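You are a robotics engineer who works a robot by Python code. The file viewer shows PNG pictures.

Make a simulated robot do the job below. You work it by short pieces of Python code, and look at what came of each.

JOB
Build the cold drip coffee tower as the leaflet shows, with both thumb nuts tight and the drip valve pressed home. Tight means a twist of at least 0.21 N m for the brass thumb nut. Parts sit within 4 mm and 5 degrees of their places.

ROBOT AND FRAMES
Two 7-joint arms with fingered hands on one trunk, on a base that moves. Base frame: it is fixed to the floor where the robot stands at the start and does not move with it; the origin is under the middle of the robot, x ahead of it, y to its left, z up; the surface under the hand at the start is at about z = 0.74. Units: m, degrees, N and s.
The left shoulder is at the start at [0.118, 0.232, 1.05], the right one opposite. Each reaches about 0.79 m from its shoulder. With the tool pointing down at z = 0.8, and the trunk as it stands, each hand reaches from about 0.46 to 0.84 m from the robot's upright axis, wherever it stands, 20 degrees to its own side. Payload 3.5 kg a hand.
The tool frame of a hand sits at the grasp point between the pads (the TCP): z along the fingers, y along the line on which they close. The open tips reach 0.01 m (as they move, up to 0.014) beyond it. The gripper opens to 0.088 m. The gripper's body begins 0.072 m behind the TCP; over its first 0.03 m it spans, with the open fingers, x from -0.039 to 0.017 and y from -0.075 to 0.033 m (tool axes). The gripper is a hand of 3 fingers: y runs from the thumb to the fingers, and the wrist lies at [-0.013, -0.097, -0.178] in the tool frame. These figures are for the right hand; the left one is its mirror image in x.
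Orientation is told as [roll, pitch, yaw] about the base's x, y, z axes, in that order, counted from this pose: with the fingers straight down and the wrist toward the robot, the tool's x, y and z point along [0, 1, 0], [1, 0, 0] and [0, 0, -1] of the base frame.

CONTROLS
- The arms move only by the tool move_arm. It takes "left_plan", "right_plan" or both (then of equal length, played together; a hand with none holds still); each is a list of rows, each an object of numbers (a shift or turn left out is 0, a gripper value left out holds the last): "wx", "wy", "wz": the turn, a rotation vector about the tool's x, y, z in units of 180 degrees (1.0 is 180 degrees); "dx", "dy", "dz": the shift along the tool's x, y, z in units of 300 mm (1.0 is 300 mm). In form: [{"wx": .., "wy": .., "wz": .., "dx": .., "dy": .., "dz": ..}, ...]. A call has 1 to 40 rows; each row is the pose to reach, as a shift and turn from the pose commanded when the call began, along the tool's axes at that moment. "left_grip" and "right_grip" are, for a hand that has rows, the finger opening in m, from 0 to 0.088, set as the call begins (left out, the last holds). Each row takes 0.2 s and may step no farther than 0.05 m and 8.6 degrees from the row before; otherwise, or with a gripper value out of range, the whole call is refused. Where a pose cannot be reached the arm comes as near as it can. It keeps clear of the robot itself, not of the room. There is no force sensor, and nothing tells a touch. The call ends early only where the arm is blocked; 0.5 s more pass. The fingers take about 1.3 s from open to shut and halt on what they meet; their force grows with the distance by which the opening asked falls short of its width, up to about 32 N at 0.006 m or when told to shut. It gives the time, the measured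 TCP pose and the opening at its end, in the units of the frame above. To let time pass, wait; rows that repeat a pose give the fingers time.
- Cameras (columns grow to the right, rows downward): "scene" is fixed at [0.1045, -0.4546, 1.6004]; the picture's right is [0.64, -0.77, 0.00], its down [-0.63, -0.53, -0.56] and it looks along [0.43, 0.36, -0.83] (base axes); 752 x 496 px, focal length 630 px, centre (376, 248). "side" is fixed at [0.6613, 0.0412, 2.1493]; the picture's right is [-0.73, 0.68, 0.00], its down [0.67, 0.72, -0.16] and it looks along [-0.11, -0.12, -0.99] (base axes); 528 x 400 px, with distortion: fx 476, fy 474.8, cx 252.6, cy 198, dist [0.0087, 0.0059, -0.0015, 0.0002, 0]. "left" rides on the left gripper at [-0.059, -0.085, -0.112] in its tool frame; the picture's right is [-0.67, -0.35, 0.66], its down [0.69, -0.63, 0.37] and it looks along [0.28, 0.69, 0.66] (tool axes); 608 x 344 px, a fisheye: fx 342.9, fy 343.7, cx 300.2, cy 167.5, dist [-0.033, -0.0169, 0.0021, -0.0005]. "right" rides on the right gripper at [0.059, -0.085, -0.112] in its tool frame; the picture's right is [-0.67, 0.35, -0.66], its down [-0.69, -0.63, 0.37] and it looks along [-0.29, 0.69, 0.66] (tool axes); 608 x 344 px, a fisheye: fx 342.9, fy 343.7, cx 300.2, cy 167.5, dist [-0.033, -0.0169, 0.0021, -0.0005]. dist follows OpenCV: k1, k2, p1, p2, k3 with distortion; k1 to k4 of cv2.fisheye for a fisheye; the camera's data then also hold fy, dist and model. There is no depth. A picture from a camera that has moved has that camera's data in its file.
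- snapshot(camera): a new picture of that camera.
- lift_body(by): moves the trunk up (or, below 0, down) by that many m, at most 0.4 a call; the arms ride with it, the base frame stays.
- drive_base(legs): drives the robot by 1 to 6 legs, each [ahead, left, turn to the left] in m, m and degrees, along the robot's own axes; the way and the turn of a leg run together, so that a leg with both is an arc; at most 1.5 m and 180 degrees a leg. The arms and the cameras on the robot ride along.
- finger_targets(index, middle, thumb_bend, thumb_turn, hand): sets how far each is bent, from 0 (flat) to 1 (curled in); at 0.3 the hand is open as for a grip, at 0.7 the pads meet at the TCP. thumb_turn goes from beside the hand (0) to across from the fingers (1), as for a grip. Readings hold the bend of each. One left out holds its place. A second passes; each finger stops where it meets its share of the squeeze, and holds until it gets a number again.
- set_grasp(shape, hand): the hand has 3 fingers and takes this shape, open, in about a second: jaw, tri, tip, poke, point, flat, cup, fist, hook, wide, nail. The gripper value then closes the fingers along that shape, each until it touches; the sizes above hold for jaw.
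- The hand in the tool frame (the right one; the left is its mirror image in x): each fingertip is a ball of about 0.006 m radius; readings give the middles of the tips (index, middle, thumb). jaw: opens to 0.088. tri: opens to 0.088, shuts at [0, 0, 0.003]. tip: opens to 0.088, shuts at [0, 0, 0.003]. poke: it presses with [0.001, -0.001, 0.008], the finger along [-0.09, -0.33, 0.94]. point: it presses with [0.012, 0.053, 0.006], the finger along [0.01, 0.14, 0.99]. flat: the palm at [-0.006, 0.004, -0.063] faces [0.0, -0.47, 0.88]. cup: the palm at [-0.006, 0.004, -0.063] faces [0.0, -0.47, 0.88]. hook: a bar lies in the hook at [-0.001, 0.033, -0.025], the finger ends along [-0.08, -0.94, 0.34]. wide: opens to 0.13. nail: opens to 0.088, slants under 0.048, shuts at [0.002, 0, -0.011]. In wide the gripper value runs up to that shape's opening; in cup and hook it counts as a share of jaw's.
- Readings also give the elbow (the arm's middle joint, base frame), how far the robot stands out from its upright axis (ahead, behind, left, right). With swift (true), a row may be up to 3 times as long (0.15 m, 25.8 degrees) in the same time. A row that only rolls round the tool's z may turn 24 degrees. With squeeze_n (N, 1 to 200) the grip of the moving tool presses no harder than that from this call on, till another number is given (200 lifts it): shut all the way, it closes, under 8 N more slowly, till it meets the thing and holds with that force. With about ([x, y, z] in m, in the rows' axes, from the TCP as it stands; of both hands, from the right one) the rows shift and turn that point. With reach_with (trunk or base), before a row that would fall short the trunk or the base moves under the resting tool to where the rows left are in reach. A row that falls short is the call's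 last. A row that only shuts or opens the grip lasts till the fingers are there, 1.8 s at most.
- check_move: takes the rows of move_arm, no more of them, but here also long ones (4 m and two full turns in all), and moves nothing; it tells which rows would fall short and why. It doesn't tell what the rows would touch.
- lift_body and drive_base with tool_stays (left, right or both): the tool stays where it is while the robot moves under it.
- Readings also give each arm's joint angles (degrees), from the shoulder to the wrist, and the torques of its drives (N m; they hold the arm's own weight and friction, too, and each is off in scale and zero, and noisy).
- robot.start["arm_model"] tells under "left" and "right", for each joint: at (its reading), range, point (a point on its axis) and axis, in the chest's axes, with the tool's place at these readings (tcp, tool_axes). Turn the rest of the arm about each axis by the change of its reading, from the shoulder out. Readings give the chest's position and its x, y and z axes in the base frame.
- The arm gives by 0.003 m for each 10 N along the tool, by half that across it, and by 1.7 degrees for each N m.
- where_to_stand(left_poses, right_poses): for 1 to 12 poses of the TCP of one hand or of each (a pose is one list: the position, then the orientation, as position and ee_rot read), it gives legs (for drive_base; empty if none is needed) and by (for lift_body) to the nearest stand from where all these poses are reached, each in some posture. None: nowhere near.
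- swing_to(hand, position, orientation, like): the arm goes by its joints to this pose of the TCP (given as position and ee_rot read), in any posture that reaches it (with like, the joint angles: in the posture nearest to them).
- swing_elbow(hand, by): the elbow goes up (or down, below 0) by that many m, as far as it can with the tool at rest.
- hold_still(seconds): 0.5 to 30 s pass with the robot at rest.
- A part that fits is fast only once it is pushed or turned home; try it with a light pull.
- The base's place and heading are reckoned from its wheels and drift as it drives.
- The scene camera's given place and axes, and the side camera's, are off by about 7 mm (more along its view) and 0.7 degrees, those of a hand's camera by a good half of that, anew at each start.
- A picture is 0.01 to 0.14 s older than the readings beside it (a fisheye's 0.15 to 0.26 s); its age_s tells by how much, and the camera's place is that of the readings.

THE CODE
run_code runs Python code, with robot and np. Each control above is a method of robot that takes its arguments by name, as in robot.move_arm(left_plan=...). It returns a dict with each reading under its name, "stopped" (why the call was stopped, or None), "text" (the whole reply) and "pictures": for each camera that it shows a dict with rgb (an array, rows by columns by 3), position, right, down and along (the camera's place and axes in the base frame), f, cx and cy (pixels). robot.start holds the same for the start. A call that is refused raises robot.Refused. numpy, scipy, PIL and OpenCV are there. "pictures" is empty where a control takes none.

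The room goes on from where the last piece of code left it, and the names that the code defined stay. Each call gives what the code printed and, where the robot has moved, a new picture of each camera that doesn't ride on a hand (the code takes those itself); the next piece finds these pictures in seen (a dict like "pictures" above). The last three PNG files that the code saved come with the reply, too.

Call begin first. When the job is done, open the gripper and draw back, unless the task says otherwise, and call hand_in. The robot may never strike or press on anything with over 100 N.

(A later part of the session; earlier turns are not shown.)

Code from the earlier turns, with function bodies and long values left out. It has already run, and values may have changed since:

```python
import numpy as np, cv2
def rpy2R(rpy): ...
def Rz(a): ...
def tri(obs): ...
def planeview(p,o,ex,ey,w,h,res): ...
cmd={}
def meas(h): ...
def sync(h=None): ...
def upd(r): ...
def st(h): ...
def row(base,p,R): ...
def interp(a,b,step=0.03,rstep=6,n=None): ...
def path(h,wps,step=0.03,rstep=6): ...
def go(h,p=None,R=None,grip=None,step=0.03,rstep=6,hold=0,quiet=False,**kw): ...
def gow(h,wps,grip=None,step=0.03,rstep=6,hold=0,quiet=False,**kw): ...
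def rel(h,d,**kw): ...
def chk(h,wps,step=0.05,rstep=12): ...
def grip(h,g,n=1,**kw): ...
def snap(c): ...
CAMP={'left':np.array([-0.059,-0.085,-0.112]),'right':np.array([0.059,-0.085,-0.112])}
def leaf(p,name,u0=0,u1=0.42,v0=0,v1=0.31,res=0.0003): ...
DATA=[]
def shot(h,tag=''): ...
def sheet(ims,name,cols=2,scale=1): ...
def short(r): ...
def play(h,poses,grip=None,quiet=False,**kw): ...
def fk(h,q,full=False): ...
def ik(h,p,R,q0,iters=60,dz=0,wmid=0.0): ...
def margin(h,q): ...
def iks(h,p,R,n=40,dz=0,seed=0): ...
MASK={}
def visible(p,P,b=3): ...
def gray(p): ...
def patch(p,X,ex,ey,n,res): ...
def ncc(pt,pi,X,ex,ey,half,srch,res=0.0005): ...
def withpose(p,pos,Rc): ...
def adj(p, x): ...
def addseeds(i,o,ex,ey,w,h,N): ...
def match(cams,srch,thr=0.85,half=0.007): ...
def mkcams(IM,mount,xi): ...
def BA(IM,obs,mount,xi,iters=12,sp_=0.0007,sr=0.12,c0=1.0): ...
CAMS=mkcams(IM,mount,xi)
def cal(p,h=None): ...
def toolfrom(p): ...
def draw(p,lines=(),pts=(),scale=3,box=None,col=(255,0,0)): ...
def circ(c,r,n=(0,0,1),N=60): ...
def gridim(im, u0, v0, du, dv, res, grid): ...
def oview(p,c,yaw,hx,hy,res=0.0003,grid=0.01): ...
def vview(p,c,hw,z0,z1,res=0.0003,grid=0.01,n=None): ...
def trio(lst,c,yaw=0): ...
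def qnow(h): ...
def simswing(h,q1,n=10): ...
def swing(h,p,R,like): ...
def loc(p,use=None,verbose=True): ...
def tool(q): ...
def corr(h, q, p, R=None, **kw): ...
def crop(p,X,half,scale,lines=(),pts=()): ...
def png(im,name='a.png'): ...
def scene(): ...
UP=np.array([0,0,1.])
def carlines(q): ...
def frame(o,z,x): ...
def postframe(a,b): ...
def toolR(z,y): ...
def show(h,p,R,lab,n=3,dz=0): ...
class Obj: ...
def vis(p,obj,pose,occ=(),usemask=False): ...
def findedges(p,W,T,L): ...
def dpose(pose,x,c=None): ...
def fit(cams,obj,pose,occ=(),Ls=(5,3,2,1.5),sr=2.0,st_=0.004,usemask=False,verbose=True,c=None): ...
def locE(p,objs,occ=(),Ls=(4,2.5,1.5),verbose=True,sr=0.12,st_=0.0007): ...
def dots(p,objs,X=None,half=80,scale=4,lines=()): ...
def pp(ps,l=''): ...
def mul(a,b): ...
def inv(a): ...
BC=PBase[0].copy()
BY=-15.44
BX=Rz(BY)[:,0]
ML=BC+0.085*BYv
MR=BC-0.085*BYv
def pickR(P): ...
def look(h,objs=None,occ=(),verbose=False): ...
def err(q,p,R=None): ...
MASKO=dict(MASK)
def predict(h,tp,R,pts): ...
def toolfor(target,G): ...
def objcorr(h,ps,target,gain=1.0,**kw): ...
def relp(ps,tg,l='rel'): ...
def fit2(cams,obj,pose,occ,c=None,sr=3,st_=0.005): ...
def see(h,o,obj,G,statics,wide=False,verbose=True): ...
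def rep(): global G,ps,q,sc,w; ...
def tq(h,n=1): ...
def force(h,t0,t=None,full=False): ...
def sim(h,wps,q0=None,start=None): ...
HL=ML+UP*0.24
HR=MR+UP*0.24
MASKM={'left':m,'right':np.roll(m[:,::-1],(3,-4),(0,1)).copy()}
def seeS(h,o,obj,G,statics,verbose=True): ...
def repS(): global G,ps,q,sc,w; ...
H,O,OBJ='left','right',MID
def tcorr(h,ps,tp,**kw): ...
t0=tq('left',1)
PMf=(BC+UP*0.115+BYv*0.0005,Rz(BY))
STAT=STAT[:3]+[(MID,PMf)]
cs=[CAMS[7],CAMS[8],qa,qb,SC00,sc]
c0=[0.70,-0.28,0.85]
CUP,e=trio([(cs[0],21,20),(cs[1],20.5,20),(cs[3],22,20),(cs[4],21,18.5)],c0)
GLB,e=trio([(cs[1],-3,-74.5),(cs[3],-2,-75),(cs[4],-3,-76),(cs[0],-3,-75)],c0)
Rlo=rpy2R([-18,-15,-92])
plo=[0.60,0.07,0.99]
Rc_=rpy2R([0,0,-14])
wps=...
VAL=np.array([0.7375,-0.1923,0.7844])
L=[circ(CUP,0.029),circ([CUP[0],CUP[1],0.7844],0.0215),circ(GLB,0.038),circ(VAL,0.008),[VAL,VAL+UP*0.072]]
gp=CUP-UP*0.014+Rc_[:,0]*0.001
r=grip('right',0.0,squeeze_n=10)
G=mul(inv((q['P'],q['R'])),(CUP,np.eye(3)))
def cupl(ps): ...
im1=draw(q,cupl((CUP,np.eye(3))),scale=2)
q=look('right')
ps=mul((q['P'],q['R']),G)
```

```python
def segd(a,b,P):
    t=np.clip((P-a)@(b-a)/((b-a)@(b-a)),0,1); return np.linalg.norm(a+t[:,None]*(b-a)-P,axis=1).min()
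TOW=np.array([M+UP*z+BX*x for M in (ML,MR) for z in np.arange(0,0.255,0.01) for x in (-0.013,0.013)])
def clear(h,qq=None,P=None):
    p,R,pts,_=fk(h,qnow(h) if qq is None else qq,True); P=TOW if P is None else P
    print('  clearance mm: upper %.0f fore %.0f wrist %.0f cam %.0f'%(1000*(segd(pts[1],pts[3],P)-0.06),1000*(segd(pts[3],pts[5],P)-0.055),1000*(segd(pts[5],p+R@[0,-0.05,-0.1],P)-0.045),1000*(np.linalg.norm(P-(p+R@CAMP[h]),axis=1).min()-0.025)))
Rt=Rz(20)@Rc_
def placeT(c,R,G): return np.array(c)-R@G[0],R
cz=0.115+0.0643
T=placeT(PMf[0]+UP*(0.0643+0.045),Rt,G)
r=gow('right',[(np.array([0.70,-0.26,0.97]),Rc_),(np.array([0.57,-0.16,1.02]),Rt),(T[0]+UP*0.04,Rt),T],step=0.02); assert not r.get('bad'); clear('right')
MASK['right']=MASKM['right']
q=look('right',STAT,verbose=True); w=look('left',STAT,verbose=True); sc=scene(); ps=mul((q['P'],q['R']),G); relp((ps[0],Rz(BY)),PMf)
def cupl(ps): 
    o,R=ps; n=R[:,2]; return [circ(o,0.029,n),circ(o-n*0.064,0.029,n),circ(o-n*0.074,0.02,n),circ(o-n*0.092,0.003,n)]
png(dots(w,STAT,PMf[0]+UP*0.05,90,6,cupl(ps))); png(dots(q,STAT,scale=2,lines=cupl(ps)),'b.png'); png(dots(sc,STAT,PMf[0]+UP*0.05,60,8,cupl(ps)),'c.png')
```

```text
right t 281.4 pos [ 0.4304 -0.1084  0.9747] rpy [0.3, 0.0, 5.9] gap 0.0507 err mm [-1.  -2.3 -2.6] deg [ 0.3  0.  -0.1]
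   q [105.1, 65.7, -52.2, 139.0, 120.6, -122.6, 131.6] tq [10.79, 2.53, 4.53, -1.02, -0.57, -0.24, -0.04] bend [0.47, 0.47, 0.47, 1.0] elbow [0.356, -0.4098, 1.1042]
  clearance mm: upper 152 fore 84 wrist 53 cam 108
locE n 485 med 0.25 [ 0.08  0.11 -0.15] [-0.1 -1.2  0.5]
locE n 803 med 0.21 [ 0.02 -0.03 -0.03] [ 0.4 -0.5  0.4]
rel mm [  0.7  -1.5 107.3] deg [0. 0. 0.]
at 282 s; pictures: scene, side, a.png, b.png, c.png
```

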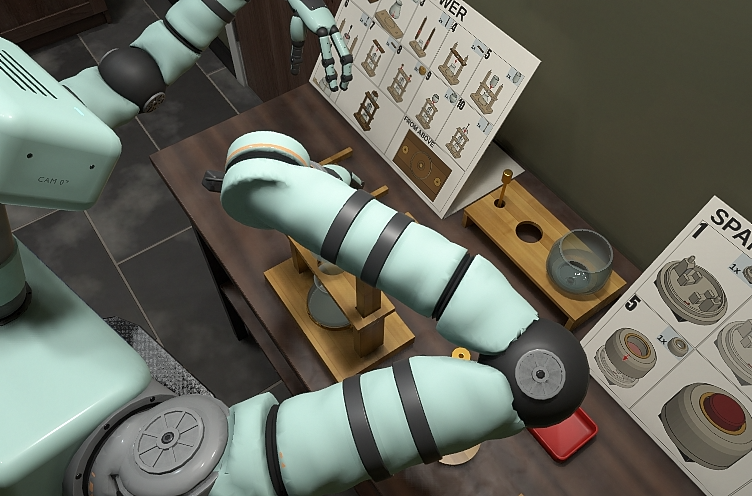

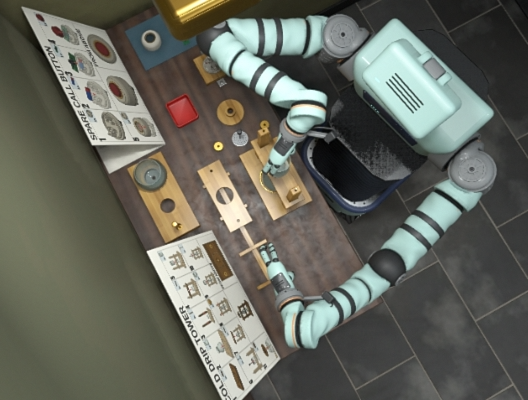

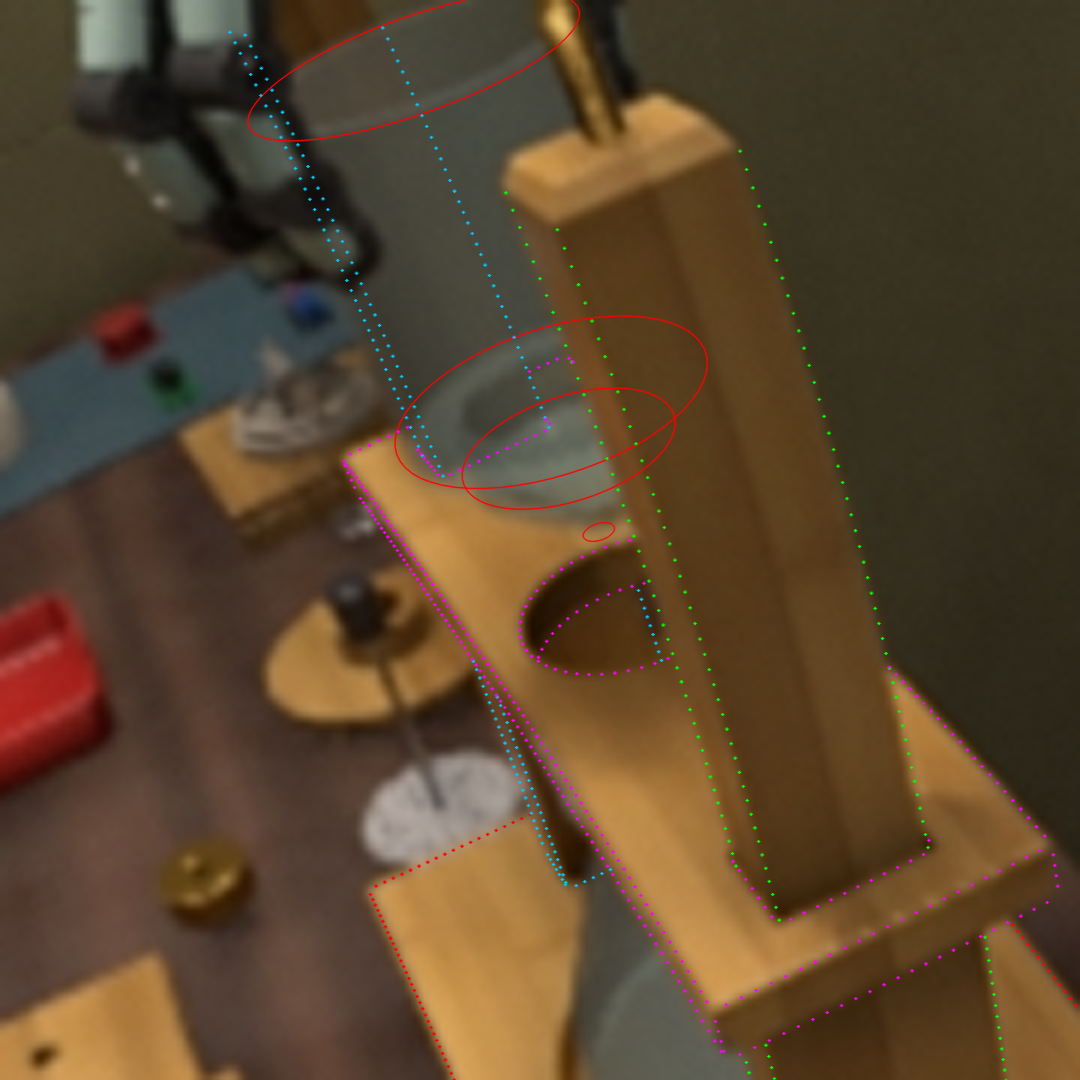

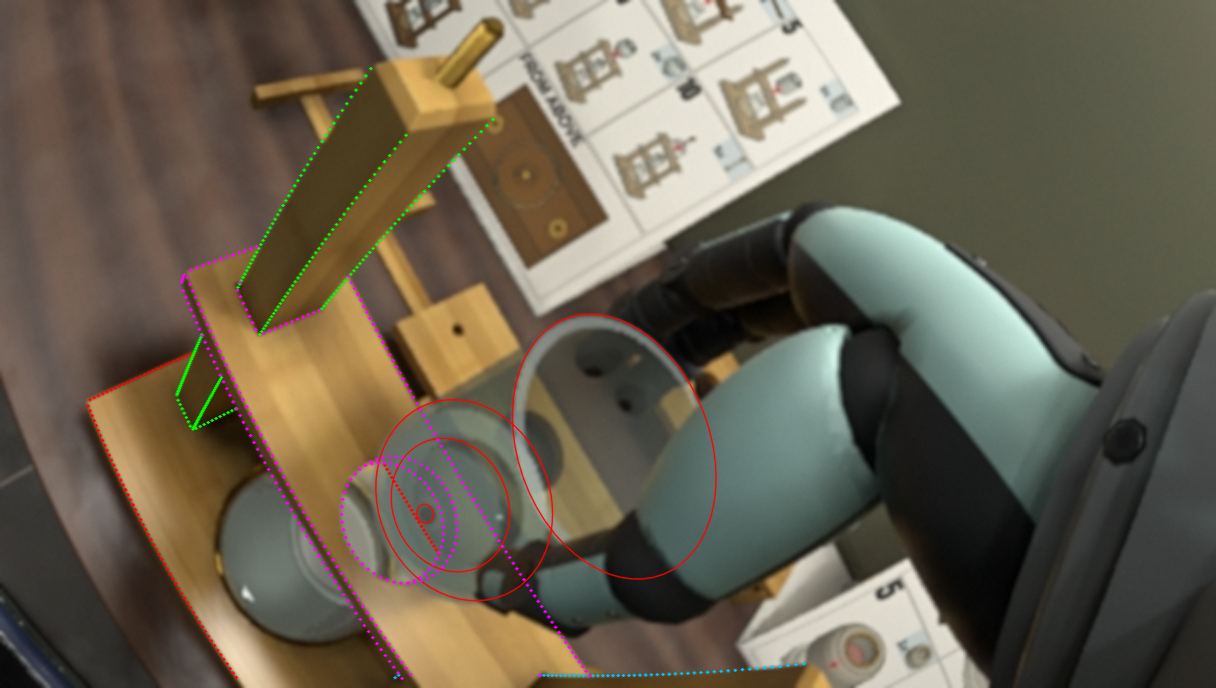

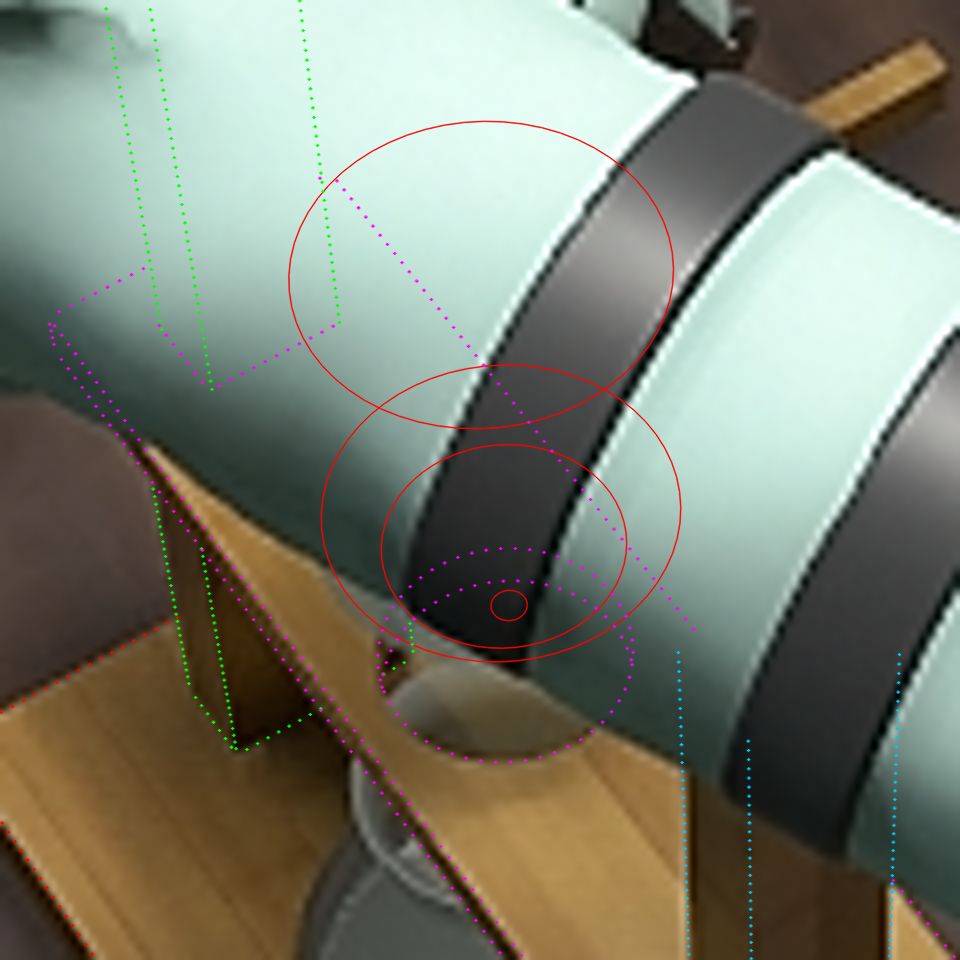

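```python
aim=PMf[0]+np.array([0.001,-0.0005,0.0643])
def stepto(z,step=0.003):
    global q,ps
    tcorr(H,ps,aim+UP*z,step=step,quiet=True)
    q=look(H,STAT); ps=mul((q['P'],q['R']),G); F=force(H,t0); print('pos',((ps[0]-aim)*1000).round(1),'true-cmd',((q['P']-cmd[H][0])*1000).round(1),'F',F,q['tips'].tolist()); return F
H='right'; t0=tq(H,1)
stepto(0.025,0.005); t0=tq(H,1); stepto(0.014); t0=tq(H,1)
for z in (0.008,0.003):
    F=stepto(z,0.002)
    if F[2]>2.5: break
w=look('left',STAT)
png(dots(w,STAT,PMf[0]+UP*0.03,70,7,cupl(ps))); png(dots(q,STAT,scale=2,lines=cupl(ps)),'b.png')
```

```text
pos [ 1.7  1.1 28.5] true-cmd [ 2.  -0.5  1.5] F [ 0.6  0.7 -0.3] [[0.0047, 0.0313, 0.0026], [-0.009, 0.0325, 0.0036], [0.0005, -0.0318, 0.0032]]
pos [-1.8  1.6 13.7] true-cmd [0.2 1.1 1.2] F [0.2 0.1 0.8] [[0.005, 0.0317, 0.003], [-0.009, 0.0325, 0.0036], [0.0005, -0.0315, 0.0035]]
pos [ 0.7 -0.7  7.8] true-cmd [0.9 0.4 1. ] F [ 0.9 -0.1 -1. ] [[0.0047, 0.0313, 0.0026], [-0.0092, 0.0308, 0.0034], [0.0001, -0.032, 0.0029]]
pos [-0.3  0.4  2.6] true-cmd [0.6 0.9 0.6] F [ 0.3  0.  -0.3] [[0.0047, 0.0313, 0.0026], [-0.0092, 0.0308, 0.0034], [0.0001, -0.032, 0.0029]]
at 291 s; pictures: scene, side, a.png, b.png
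```

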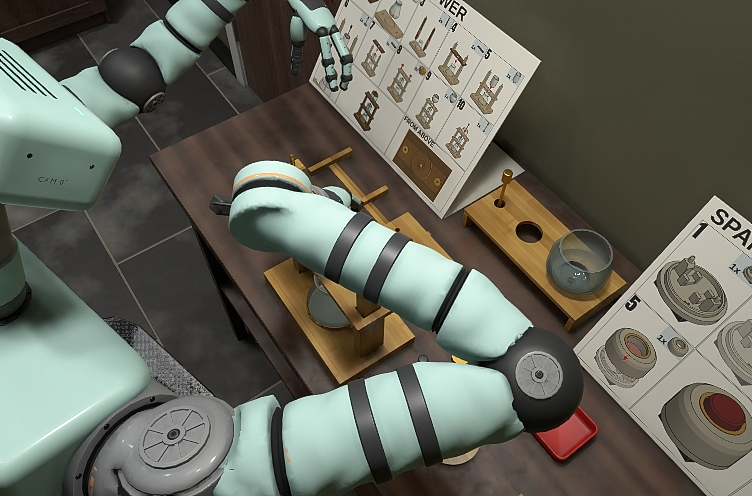

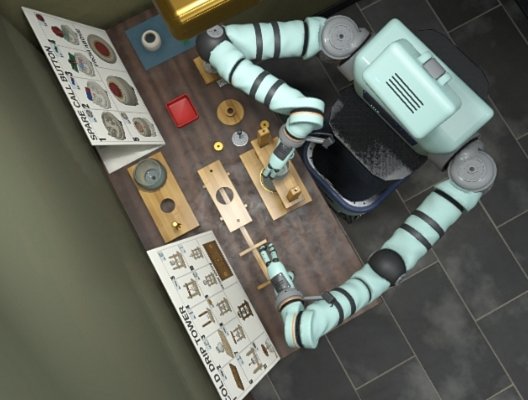

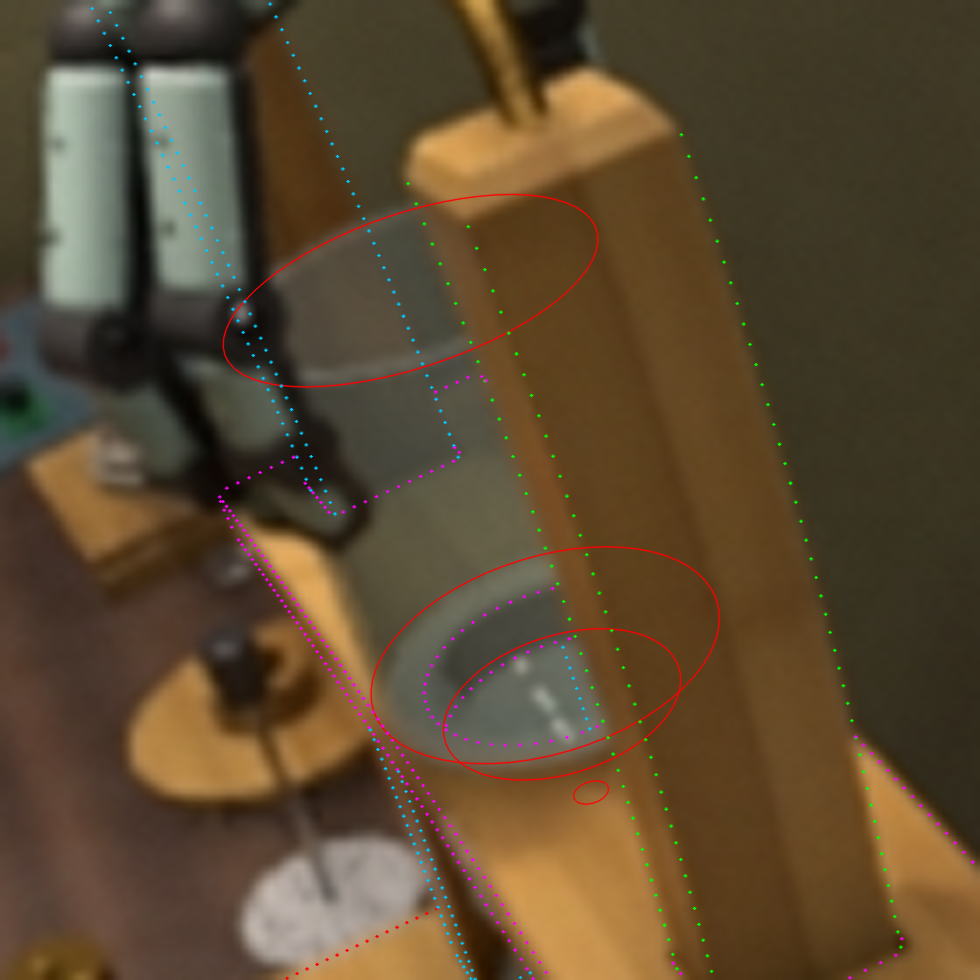

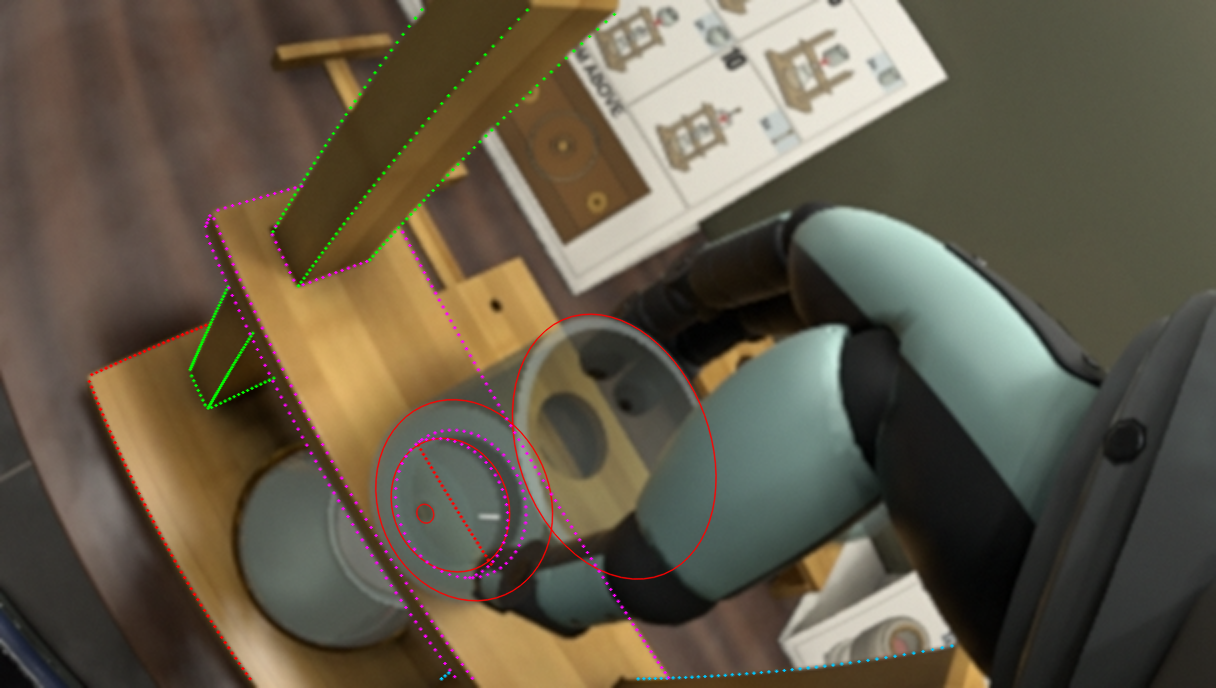

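```python
aim=PMf[0]+np.array([0.0005,-0.0003,0.0643])
for z in (0.0,-0.0012,-0.0025):
    F=stepto(z,0.0015)
    if F[2]>2: break
clear('right')
if F[2]>2:
    grip('right',0.082,quiet=True); MASK['right']=MASKO['right']
    rel('right',[0,0,0.05],step=0.012)
    q=look('right',STAT); w=look('left',STAT); CUPf=(PMf[0]+UP*0.0643,np.eye(3))
    png(dots(w,[],PMf[0]+UP*0.03,70,7,cupl(CUPf)[:2])); png(dots(q,[],scale=2,lines=cupl(CUPf)[:2]),'b.png')
```

```text
pos [0.9 0.5 1.2] true-cmd [1.5 1.4 1.8] F [2.4 1.5 2.4] [[0.0047, 0.0317, 0.0033], [-0.0091, 0.0318, 0.0045], [0.0001, -0.032, 0.0029]]
  clearance mm: upper 146 fore 50 wrist 35 cam 89
right t 294.9 pos [ 0.4314 -0.1055  0.9806] rpy [0.3, 0.1, 5.9] gap 0.0803 err mm [ 0.1  1.7 -1.2] deg [ 0.3  0.1 -0.1]
   q [107.0, 65.9, -52.8, 138.2, 121.7, -122.1, 131.2] tq [10.06, 2.33, 4.5, -0.99, -0.62, -0.21, -0.03] bend [0.33, 0.33, 0.35, 0.98] elbow [0.3534, -0.4121, 1.1124]
at 296 s; pictures: scene, side, a.png, b.png
```

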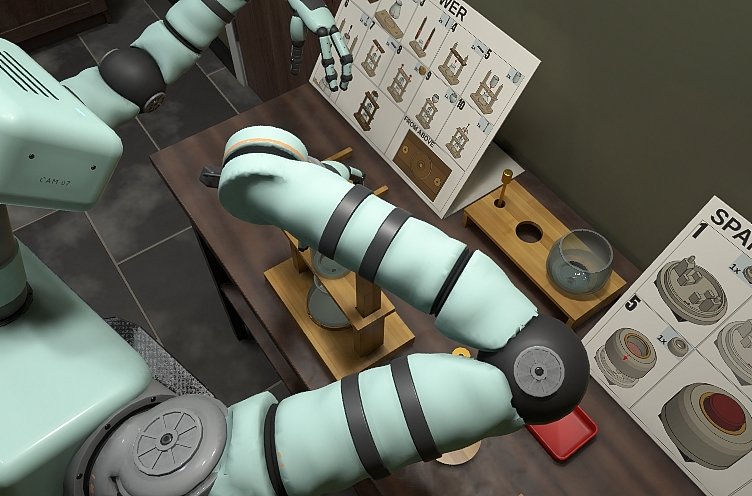

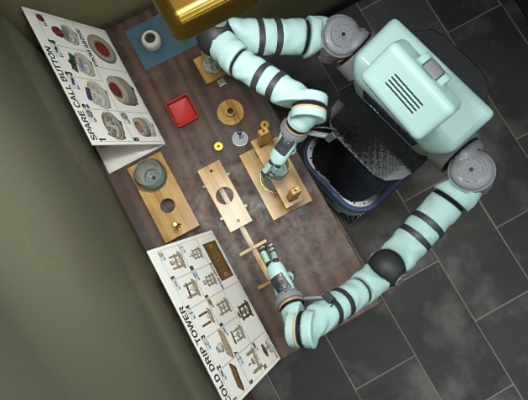

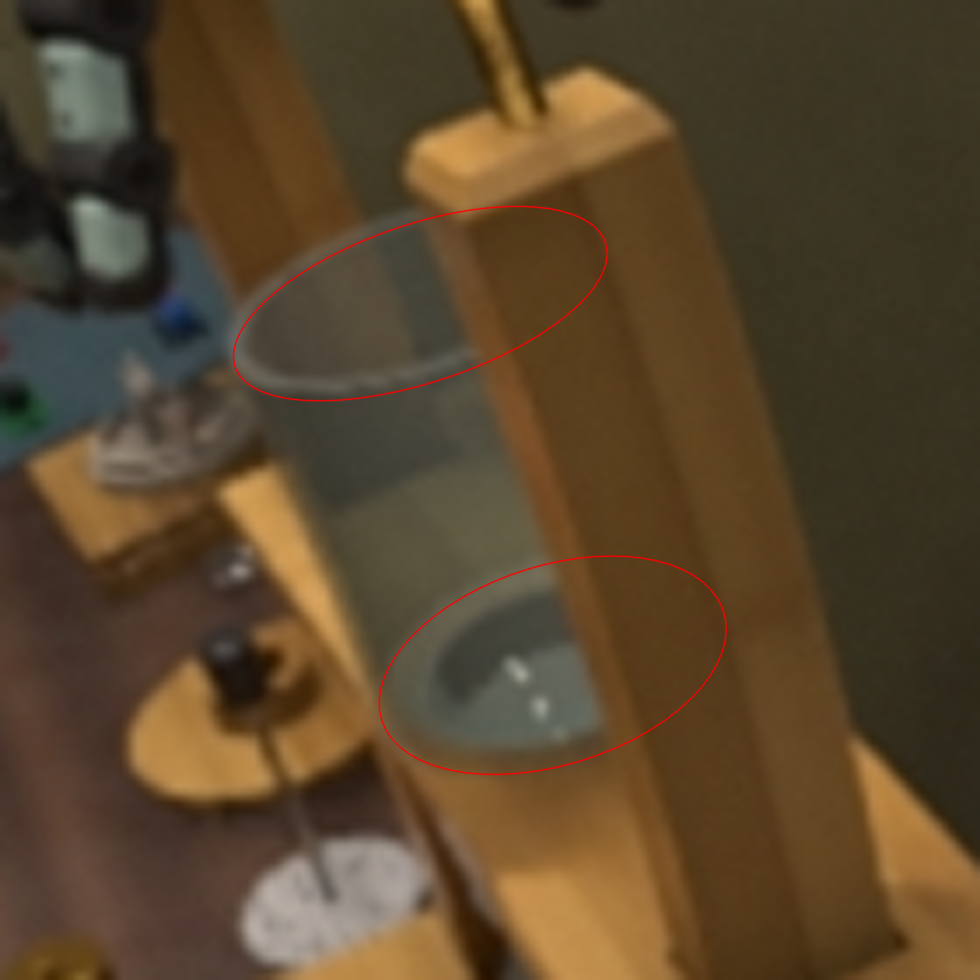

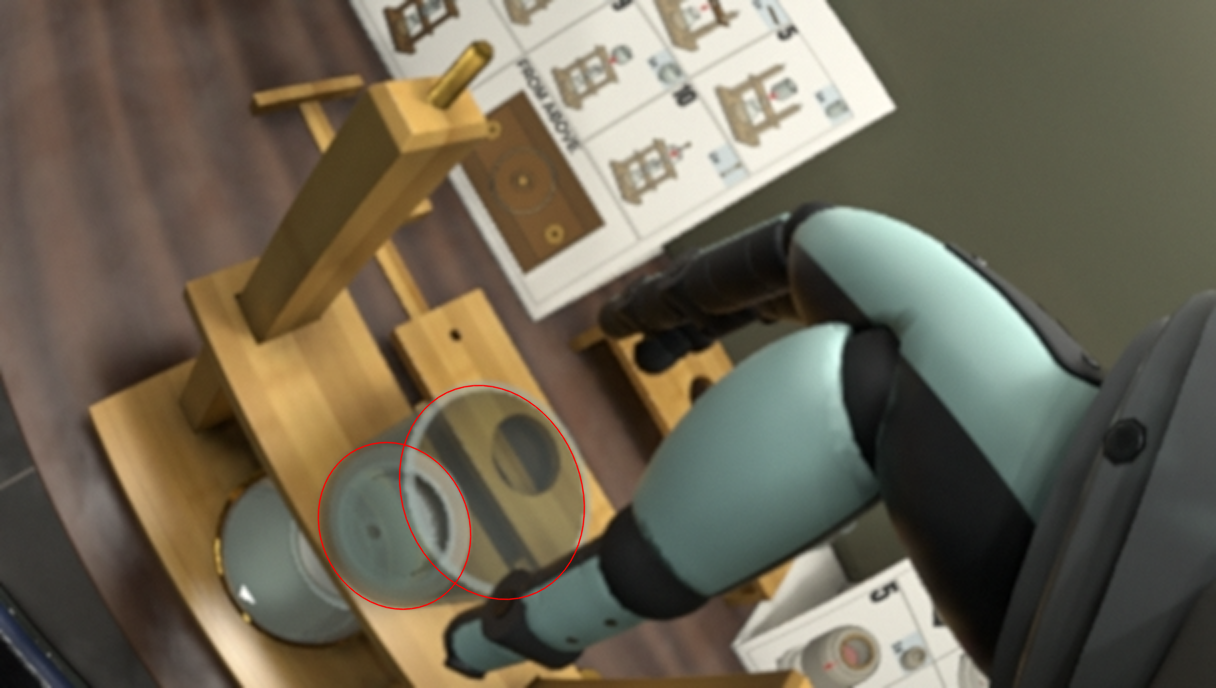

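```python
qcup=q
rel('right',[0,0,0.08],step=0.03)
for i,d in enumerate(DATA[:32]): print(i,d['hand'],d['tp'].round(3),end='; ')
lowL=cal(DATA[23])
cs=[CAMS[9],CAMS[10],CAMS[11],lowL,CAMS[15],CAMS[7]]
sheet([oview(c,[0.41,-0.31,0.745],0,0.10,0.09,0.0004) for c in cs],'a.png',3)
sheet([vview(c,[0.42,-0.281],0.035,0.73,0.84,0.00025) for c in [lowL,cal(DATA[22]),CAMS[5],w]],'b.png',4)
```

```text
right t 297.0 pos [ 0.4296 -0.1078  1.0605] rpy [0.2, 0.0, 5.8] gap 0.0803 err mm [-1.7 -0.6 -1.3] deg [ 0.2  0.  -0.2]
   q [118.2, 67.5, -51.2, 129.3, 134.8, -125.5, 127.4] tq [9.61, 2.59, 4.45, -1.48, -0.57, -0.2, -0.06] bend [0.33, 0.33, 0.35, 0.98] elbow [0.3421, -0.4044, 1.159]
0 left [0.558 0.12  0.981]; 1 left [0.55  0.25  0.961]; 2 left [0.517 0.332 0.932]; 3 left [0.549 0.302 0.93 ]; 4 left [0.553 0.201 0.952]; 5 left [0.483 0.05  0.952]; 6 left [ 0.461 -0.02   0.931]; 7 right [ 0.478 -0.329  0.984]; 8 right [ 0.548 -0.328  0.982]; 9 right [ 0.461 -0.361  0.924]; 10 right [ 0.439 -0.297  0.922]; 11 right [ 0.458 -0.259  0.931]; 12 right [ 0.47  -0.118  0.952]; 13 right [ 0.494 -0.147  0.96 ]; 14 right [ 0.515 -0.158  0.965]; 15 left [0.486 0.126 0.87 ]; 16 left [0.485 0.124 0.813]; 17 left [0.485 0.124 0.812]; 18 left [0.485 0.125 0.872]; 19 left [ 0.43  -0.107  0.859]; 20 left [ 0.433 -0.109  0.85 ]; 21 left [ 0.431 -0.108  0.846]; 22 left [ 0.432 -0.109  0.842]; 23 left [ 0.43  -0.109  0.839]; 24 left [ 0.43  -0.109  0.91 ]; 25 left [0.575 0.225 0.82 ]; 26 left [0.573 0.225 0.774]; 27 left [0.572 0.224 0.756]; 28 left [0.572 0.225 0.753]; 29 left [0.573 0.224 0.752]; 30 left [0.573 0.225 0.782]; 31 left [0.5   0.061 1.042];
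at 297 s; pictures: scene, side, a.png, b.png
```

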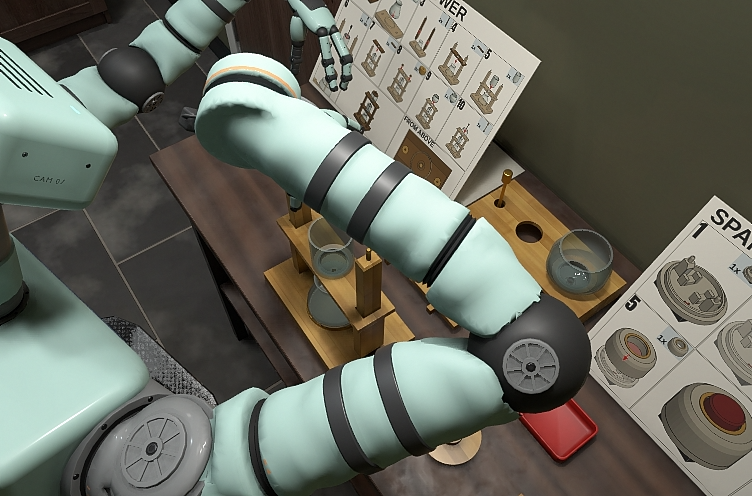

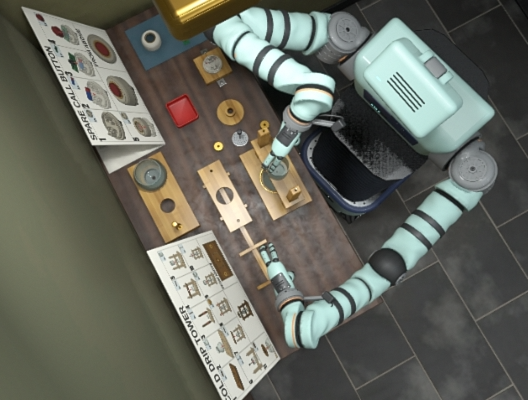

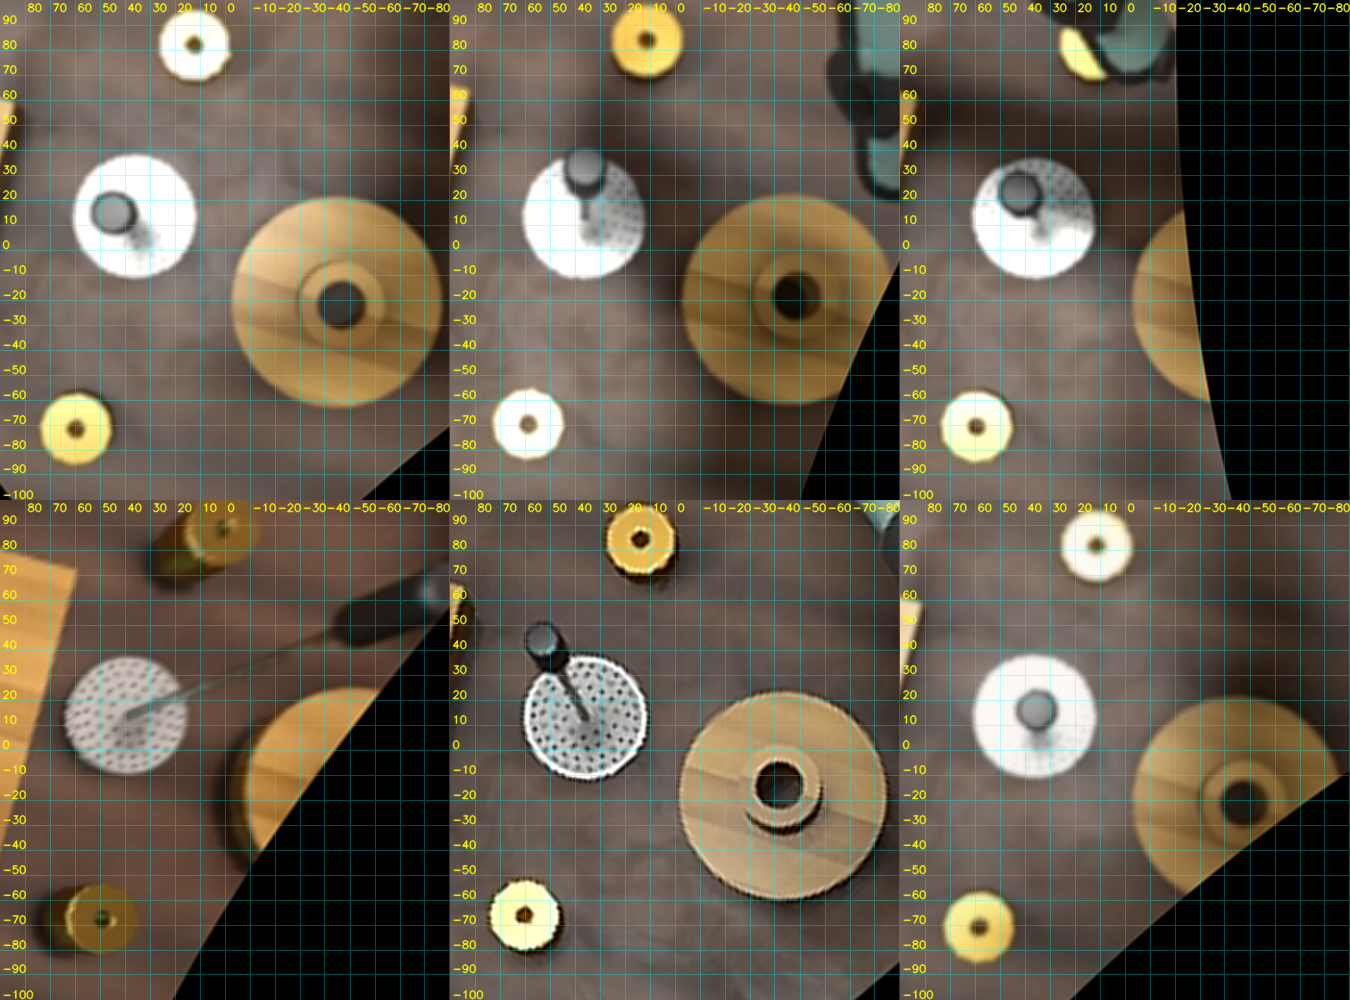

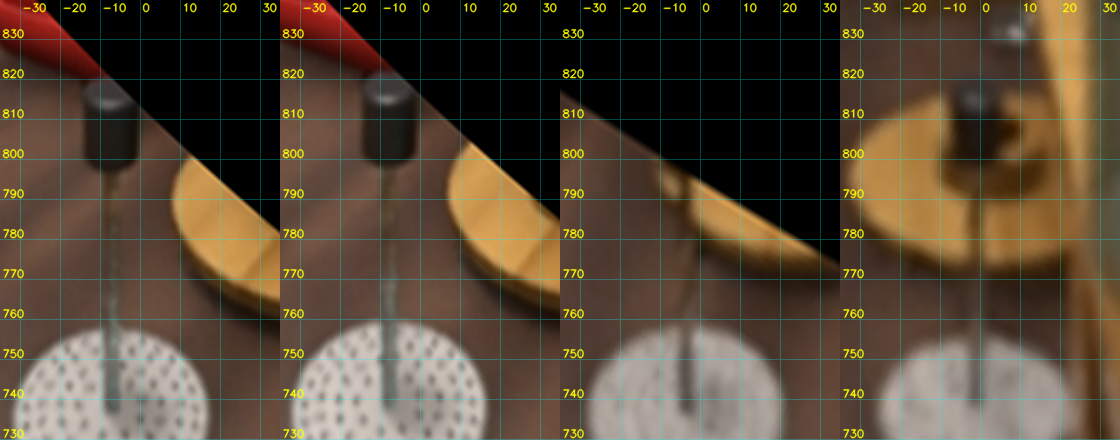

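```python
c0=[0.41,-0.31,0.745]
FK_,e=trio([(cs[0],15,44.5),(cs[1],33.5,36),(cs[2],23,42),(cs[4],44.5,53.5),(cs[5],16,35)],c0); print('filter knob top',FK_,e)
FD,e=trio([(cs[0],13.5,36),(cs[1],13.3,36.3),(cs[2],13,36.3),(cs[3],14,39.5),(cs[4],13,35.7),(cs[5],13.5,36.3)],c0); print('filter disc',FD,e)
N1,e=trio([(cs[0],-71.5,59.5),(cs[1],-69.5,58.5),(cs[2],-70.5,59.5),(cs[3],-67,49),(cs[4],-66,60),(cs[5],-71,58.5)],c0); print('nut1',N1,e)
N2,e=trio([(cs[0],82,12.5),(cs[1],84,11),(cs[3],88,0.5),(cs[4],84,14),(cs[5],82,11.5)],c0); print('nut2',N2,e)
LID,e=trio([(cs[0],-22,-46.5),(cs[1],-18.5,-48.5),(cs[4],-14,-42),(cs[5],-21.5,-47.5)],c0); print('lid',LID,e)
for yaw in (10,30,50):
    R=rpy2R([0,0,yaw]); print(yaw)
    wps=[(np.array([0.45,-0.30,1.06]),R),(FK_+UP*0.08,R),(FK_-UP*0.005,R)]
    qq=sim('right',wps); clear('right',qq)
```

```text
filter knob top [ 0.4235 -0.2741  0.822 ] [array([-0.7, -0.2]), array([0.2, 0.3]), array([-0. , -0.2]), array([0.3, 0.3]), array([ 0.1, -0.2])]
filter disc [ 0.4239 -0.2736  0.7422] [array([ 0.2, -0.4]), array([ 0. , -0.1]), array([0.7, 0.2]), array([ 1.2, -0.8]), array([-0.1,  0. ]), array([ 0.1, -0.3])]
nut1 [ 0.3414 -0.252   0.7546] [array([ 0.2, -0.4]), array([ 0.2, -0.3]), array([0.3, 0.3]), array([ 1.6, -1.1]), array([-0.1, -0.1]), array([ 0.3, -0.3])]
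nut2 [ 0.49   -0.2978  0.7546] [array([ 0.2, -0. ]), array([-0.1, -0.4]), array([ 0.4, -0.3]), array([ 0.2, -0.1]), array([ 0., -0.])]
lid [ 0.3899 -0.3536  0.7625] [array([0.2, 0. ]), array([-0. , -0.1]), array([-0.3,  0. ]), array([0.3, 0. ])]
10
   [ 0.45 -0.3   1.06] [ 69. 107. -15. 123. 131. -95.  66.] err 0.0002 minmargin 14 elbow [ 0.17 -0.52  1.13] wrist [ 0.36 -0.33  1.24]
   [ 0.423 -0.274  0.902] [ 52. 115. -30. 144.  92. -60.  76.] err 0.0068 minmargin 0 elbow [ 0.14 -0.51  1.14] wrist [ 0.33 -0.31  1.08]
   [ 0.423 -0.274  0.817] [ 33. 101. -27. 144.  69. -64.  84.] err 0.0059 minmargin 0 elbow [ 0.17 -0.53  1.07] wrist [ 0.33 -0.31  0.99]
  clearance mm: upper 234 fore 80 wrist 56 cam 54
30
   [ 0.45 -0.3   1.06] [  53.   94.    7.  117.  138. -105.   50.] err 0.0 minmargin 14 elbow [ 0.2  -0.52  1.07] wrist [ 0.37 -0.36  1.24]
   [ 0.423 -0.274  0.902] [  25.   72.   16.  138.  112. -102.   53.] err 0.0 minmargin 6 elbow [ 0.18 -0.52  0.94] wrist [ 0.35 -0.33  1.08]
   [ 0.423 -0.274  0.817] [  16.   57.   11.  138.   95. -101.   44.] err 0.0 minmargin 5 elbow [ 0.15 -0.49  0.86] wrist [ 0.35 -0.33  0.99]
  clearance mm: upper 240 fore 101 wrist 69 cam 85
50
   [ 0.45 -0.3   1.06] [  58.   84.    7.  111.  149. -117.   37.] err 0.0 minmargin 14 elbow [ 0.24 -0.51  1.04] wrist [ 0.4  -0.38  1.24]
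   [ 0.423 -0.274  0.902] [  29.   63.   18.  131.  126. -114.   35.] err 0.0 minmargin 13 elbow [ 0.2 -0.5  0.9] wrist [ 0.37 -0.36  1.08]
   [ 0.423 -0.274  0.817] [  21.   47.   16.  132.  111. -115.   25.] err 0.0 minmargin 12 elbow [ 0.16 -0.46  0.82] wrist [ 0.37 -0.36  0.99]
  clearance mm: upper 237 fore 116 wrist 78 cam 111
at 297 s; pictures: none, as the robot has not moved
```

```python
go('right',[0.46,-0.32,1.05],rpy2R([0,0,30]))
go('left',[0.56,0.09,1.0],rpy2R([-15,-15,-80]))
r=upd(robot.lift_body(by=0.12,tool_stays='both')); print(r['text']); st('left'); st('right')
```

```text
right t 299.2 pos [ 0.4616 -0.3187  1.0489] rpy [0.0, 0.2, 30.1] gap 0.0803 err mm [ 1.6  1.3 -1.1] deg [-0.1  0.2  0.1]
   q [50.7, 89.0, 10.8, 115.1, 137.8, -111.5, 50.4] tq [7.44, 7.72, 4.22, 0.23, -0.21, 0.0, 0.04] bend [0.33, 0.33, 0.35, 0.98] elbow [0.2096, -0.522, 1.0503]
left t 300.2 pos [0.5618 0.0898 1.0024] rpy [-14.9, -15.2, -79.9] gap 0.0812 err mm [ 1.8 -0.2  2.4] deg [-0.2 -0.1  0.1]
   q [79.1, 30.9, -3.1, 81.2, 139.0, -131.1, 26.4] tq [18.47, 3.96, 1.5, 1.29, 0.32, 0.58, -0.04] bend [0.35, 0.33, 0.33, 0.98] elbow [0.3975, 0.3111, 0.939]
t: 302.7
left_position: [0.5603, 0.09, 1.0007]
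left_ee_rot: [-15.2, -15.1, -79.9]
left_finger_gap: 0.0812
left_shape: jaw
left_bend: [0.35, 0.33, 0.33, 0.98]
left_fingertips: [[-0.0051, 0.0417, 0.0039], [0.0092, 0.0457, 0.0043], [0.0008, -0.0466, 0.0022]]
left_joint angles: [62.7, 16.0, 4.2, 65.2, 119.6, -131.7, 2.7]
left_joint torques: [18.87, 3.78, 0.66, 3.17, 0.58, 0.62, 0.0]
left_elbow: [0.3309, 0.2657, 1.0267]
right_position: [0.4609, -0.3182, 1.0479]
right_ee_rot: [0.1, 0.2, 30.1]
right_finger_gap: 0.0803
right_shape: jaw
right_bend: [0.33, 0.33, 0.35, 0.98]
right_fingertips: [[0.0066, 0.0468, 0.0038], [-0.0085, 0.0475, 0.0044], [-0.0002, -0.0472, 0.0015]]
right_joint angles: [32.8, 65.3, 4.6, 116.8, 112.1, -108.5, 41.6]
right_joint torques: [9.21, 7.61, 4.99, 1.8, 0.0, 0.11, 0.04]
right_elbow: [0.1793, -0.4986, 1.068]
trunk travel left (down, up): [-0.238, 0.216]
robot x, y, heading: [0.0005, -0.0039, 0.1]
stands out: [0.648, 0.23, 0.322, 0.578]
chest position: [0.0101, -0.0008, 1.1606]
chest axes: [[0.9917, 0.0001, -0.1283], [0.0, 1.0, 0.001], [0.1283, -0.0009, 0.9917]]
left t 302.7 pos [0.5603 0.09   1.0007] rpy [-15.2, -15.1, -79.9] gap 0.0812 err mm [0.3 0.  0.7] deg [-0.1  0.2  0. ]
   q [62.7, 16.0, 4.2, 65.2, 119.6, -131.7, 2.7] tq [18.87, 3.78, 0.66, 3.17, 0.58, 0.62, 0.0] bend [0.35, 0.33, 0.33, 0.98] elbow [0.3309, 0.2657, 1.0267]
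right t 302.7 pos [ 0.4609 -0.3182  1.0479] rpy [0.1, 0.2, 30.1] gap 0.0803 err mm [ 0.9  1.8 -2.1] deg [-0.   0.2  0.1]
   q [32.8, 65.3, 4.6, 116.8, 112.1, -108.5, 41.6] tq [9.21, 7.61, 4.99, 1.8, 0.0, 0.11, 0.04] bend [0.33, 0.33, 0.35, 0.98] elbow [0.1793, -0.4986, 1.068]
at 303 s; pictures: scene, side
```

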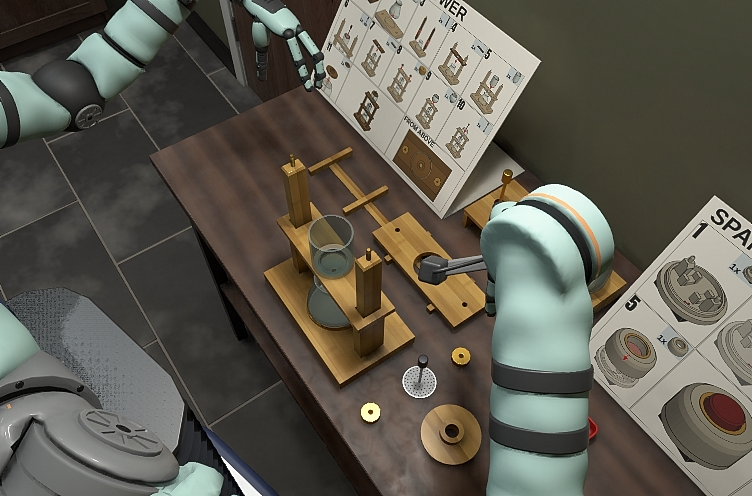

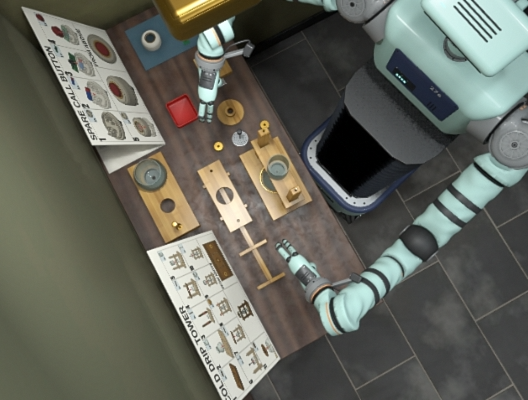

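```python
ims=[]
for sh in ('tri','tip','jaw'):
    r=upd(robot.set_grasp(shape=sh,hand='right')); print(sh,r['right_fingertips'],r['right_finger_gap'])
    for g in (0.04,0.026,0.012):
        r=grip('right',g,quiet=True); r=upd(robot.hold_still(seconds=0.5)); print('  ',g,r['right_fingertips'],r['right_finger_gap'],r['right_bend'])
    ims.append(snap('right')['rgb'])
sheet(ims,'a.png',2,1.2); st('right')
```

```text
tri [[0.0078, 0.0493, 0.0019], [-0.0072, 0.0502, 0.0029], [0.0002, -0.0501, 0.0007]] 0.0797
   0.04 [[0.0081, 0.0263, 0.0041], [-0.0083, 0.0264, 0.003], [-0.0005, -0.0258, 0.003]] 0.0393 [0.52, 0.52, 0.52, 1.0]
   0.026 [[0.0083, 0.0194, 0.0038], [-0.0086, 0.0195, 0.003], [0.0002, -0.0201, 0.0027]] 0.025 [0.57, 0.59, 0.59, 1.0]
   0.012 [[0.007, 0.0112, 0.0026], [-0.0072, 0.0119, 0.0038], [0.0002, -0.0121, 0.0027]] 0.0114 [0.65, 0.64, 0.65, 1.0]
tip [[0.0002, 0.0458, 0.0024], [-0.0079, -0.0032, -0.0378], [0.0009, -0.048, 0.0024]] 0.0788
   0.04 [[0.0, 0.0254, 0.0036], [-0.0067, -0.0037, -0.0406], [-0.0003, -0.027, 0.0023]] 0.0404 [0.52, 0.93, 0.5, 1.0]
   0.026 [[0.0003, 0.0181, 0.0029], [-0.0072, -0.0029, -0.0395], [0.0005, -0.0191, 0.0015]] 0.0261 [0.58, 0.93, 0.58, 1.0]
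   0.012 [[0.0008, 0.0121, 0.0033], [-0.0068, -0.0031, -0.0394], [0.0009, -0.013, 0.0031]] 0.0107 [0.64, 0.93, 0.65, 1.0]
jaw [[0.004, 0.0471, 0.0027], [-0.0104, 0.0477, 0.0034], [-0.0002, -0.0484, 0.0015]] 0.0808
   0.04 [[0.0056, 0.0255, 0.0034], [-0.0084, 0.026, 0.0034], [-0.0003, -0.0278, 0.0025]] 0.0396 [0.52, 0.52, 0.53, 1.0]
   0.026 [[0.0054, 0.0191, 0.003], [-0.009, 0.0187, 0.0031], [-0.0003, -0.0191, 0.0017]] 0.0262 [0.58, 0.59, 0.58, 1.0]
   0.012 [[0.0046, 0.0111, 0.0036], [-0.0092, 0.0115, 0.0032], [-0.0005, -0.012, 0.0018]] 0.0114 [0.65, 0.64, 0.65, 1.0]
right t 322.5 pos [ 0.4621 -0.3177  1.0483] rpy [0.1, 0.1, 30.1] gap 0.0114 err mm [ 2.1  2.3 -1.7] deg [0.  0.1 0.1]
   q [32.9, 65.4, 4.7, 116.8, 112.2, -108.5, 41.7] tq [9.02, 7.49, 4.65, 1.52, -0.04, 0.09, -0.04] bend [0.65, 0.64, 0.65, 1.0] elbow [0.1793, -0.4986, 1.068]
at 322 s; pictures: scene, side, a.png
```

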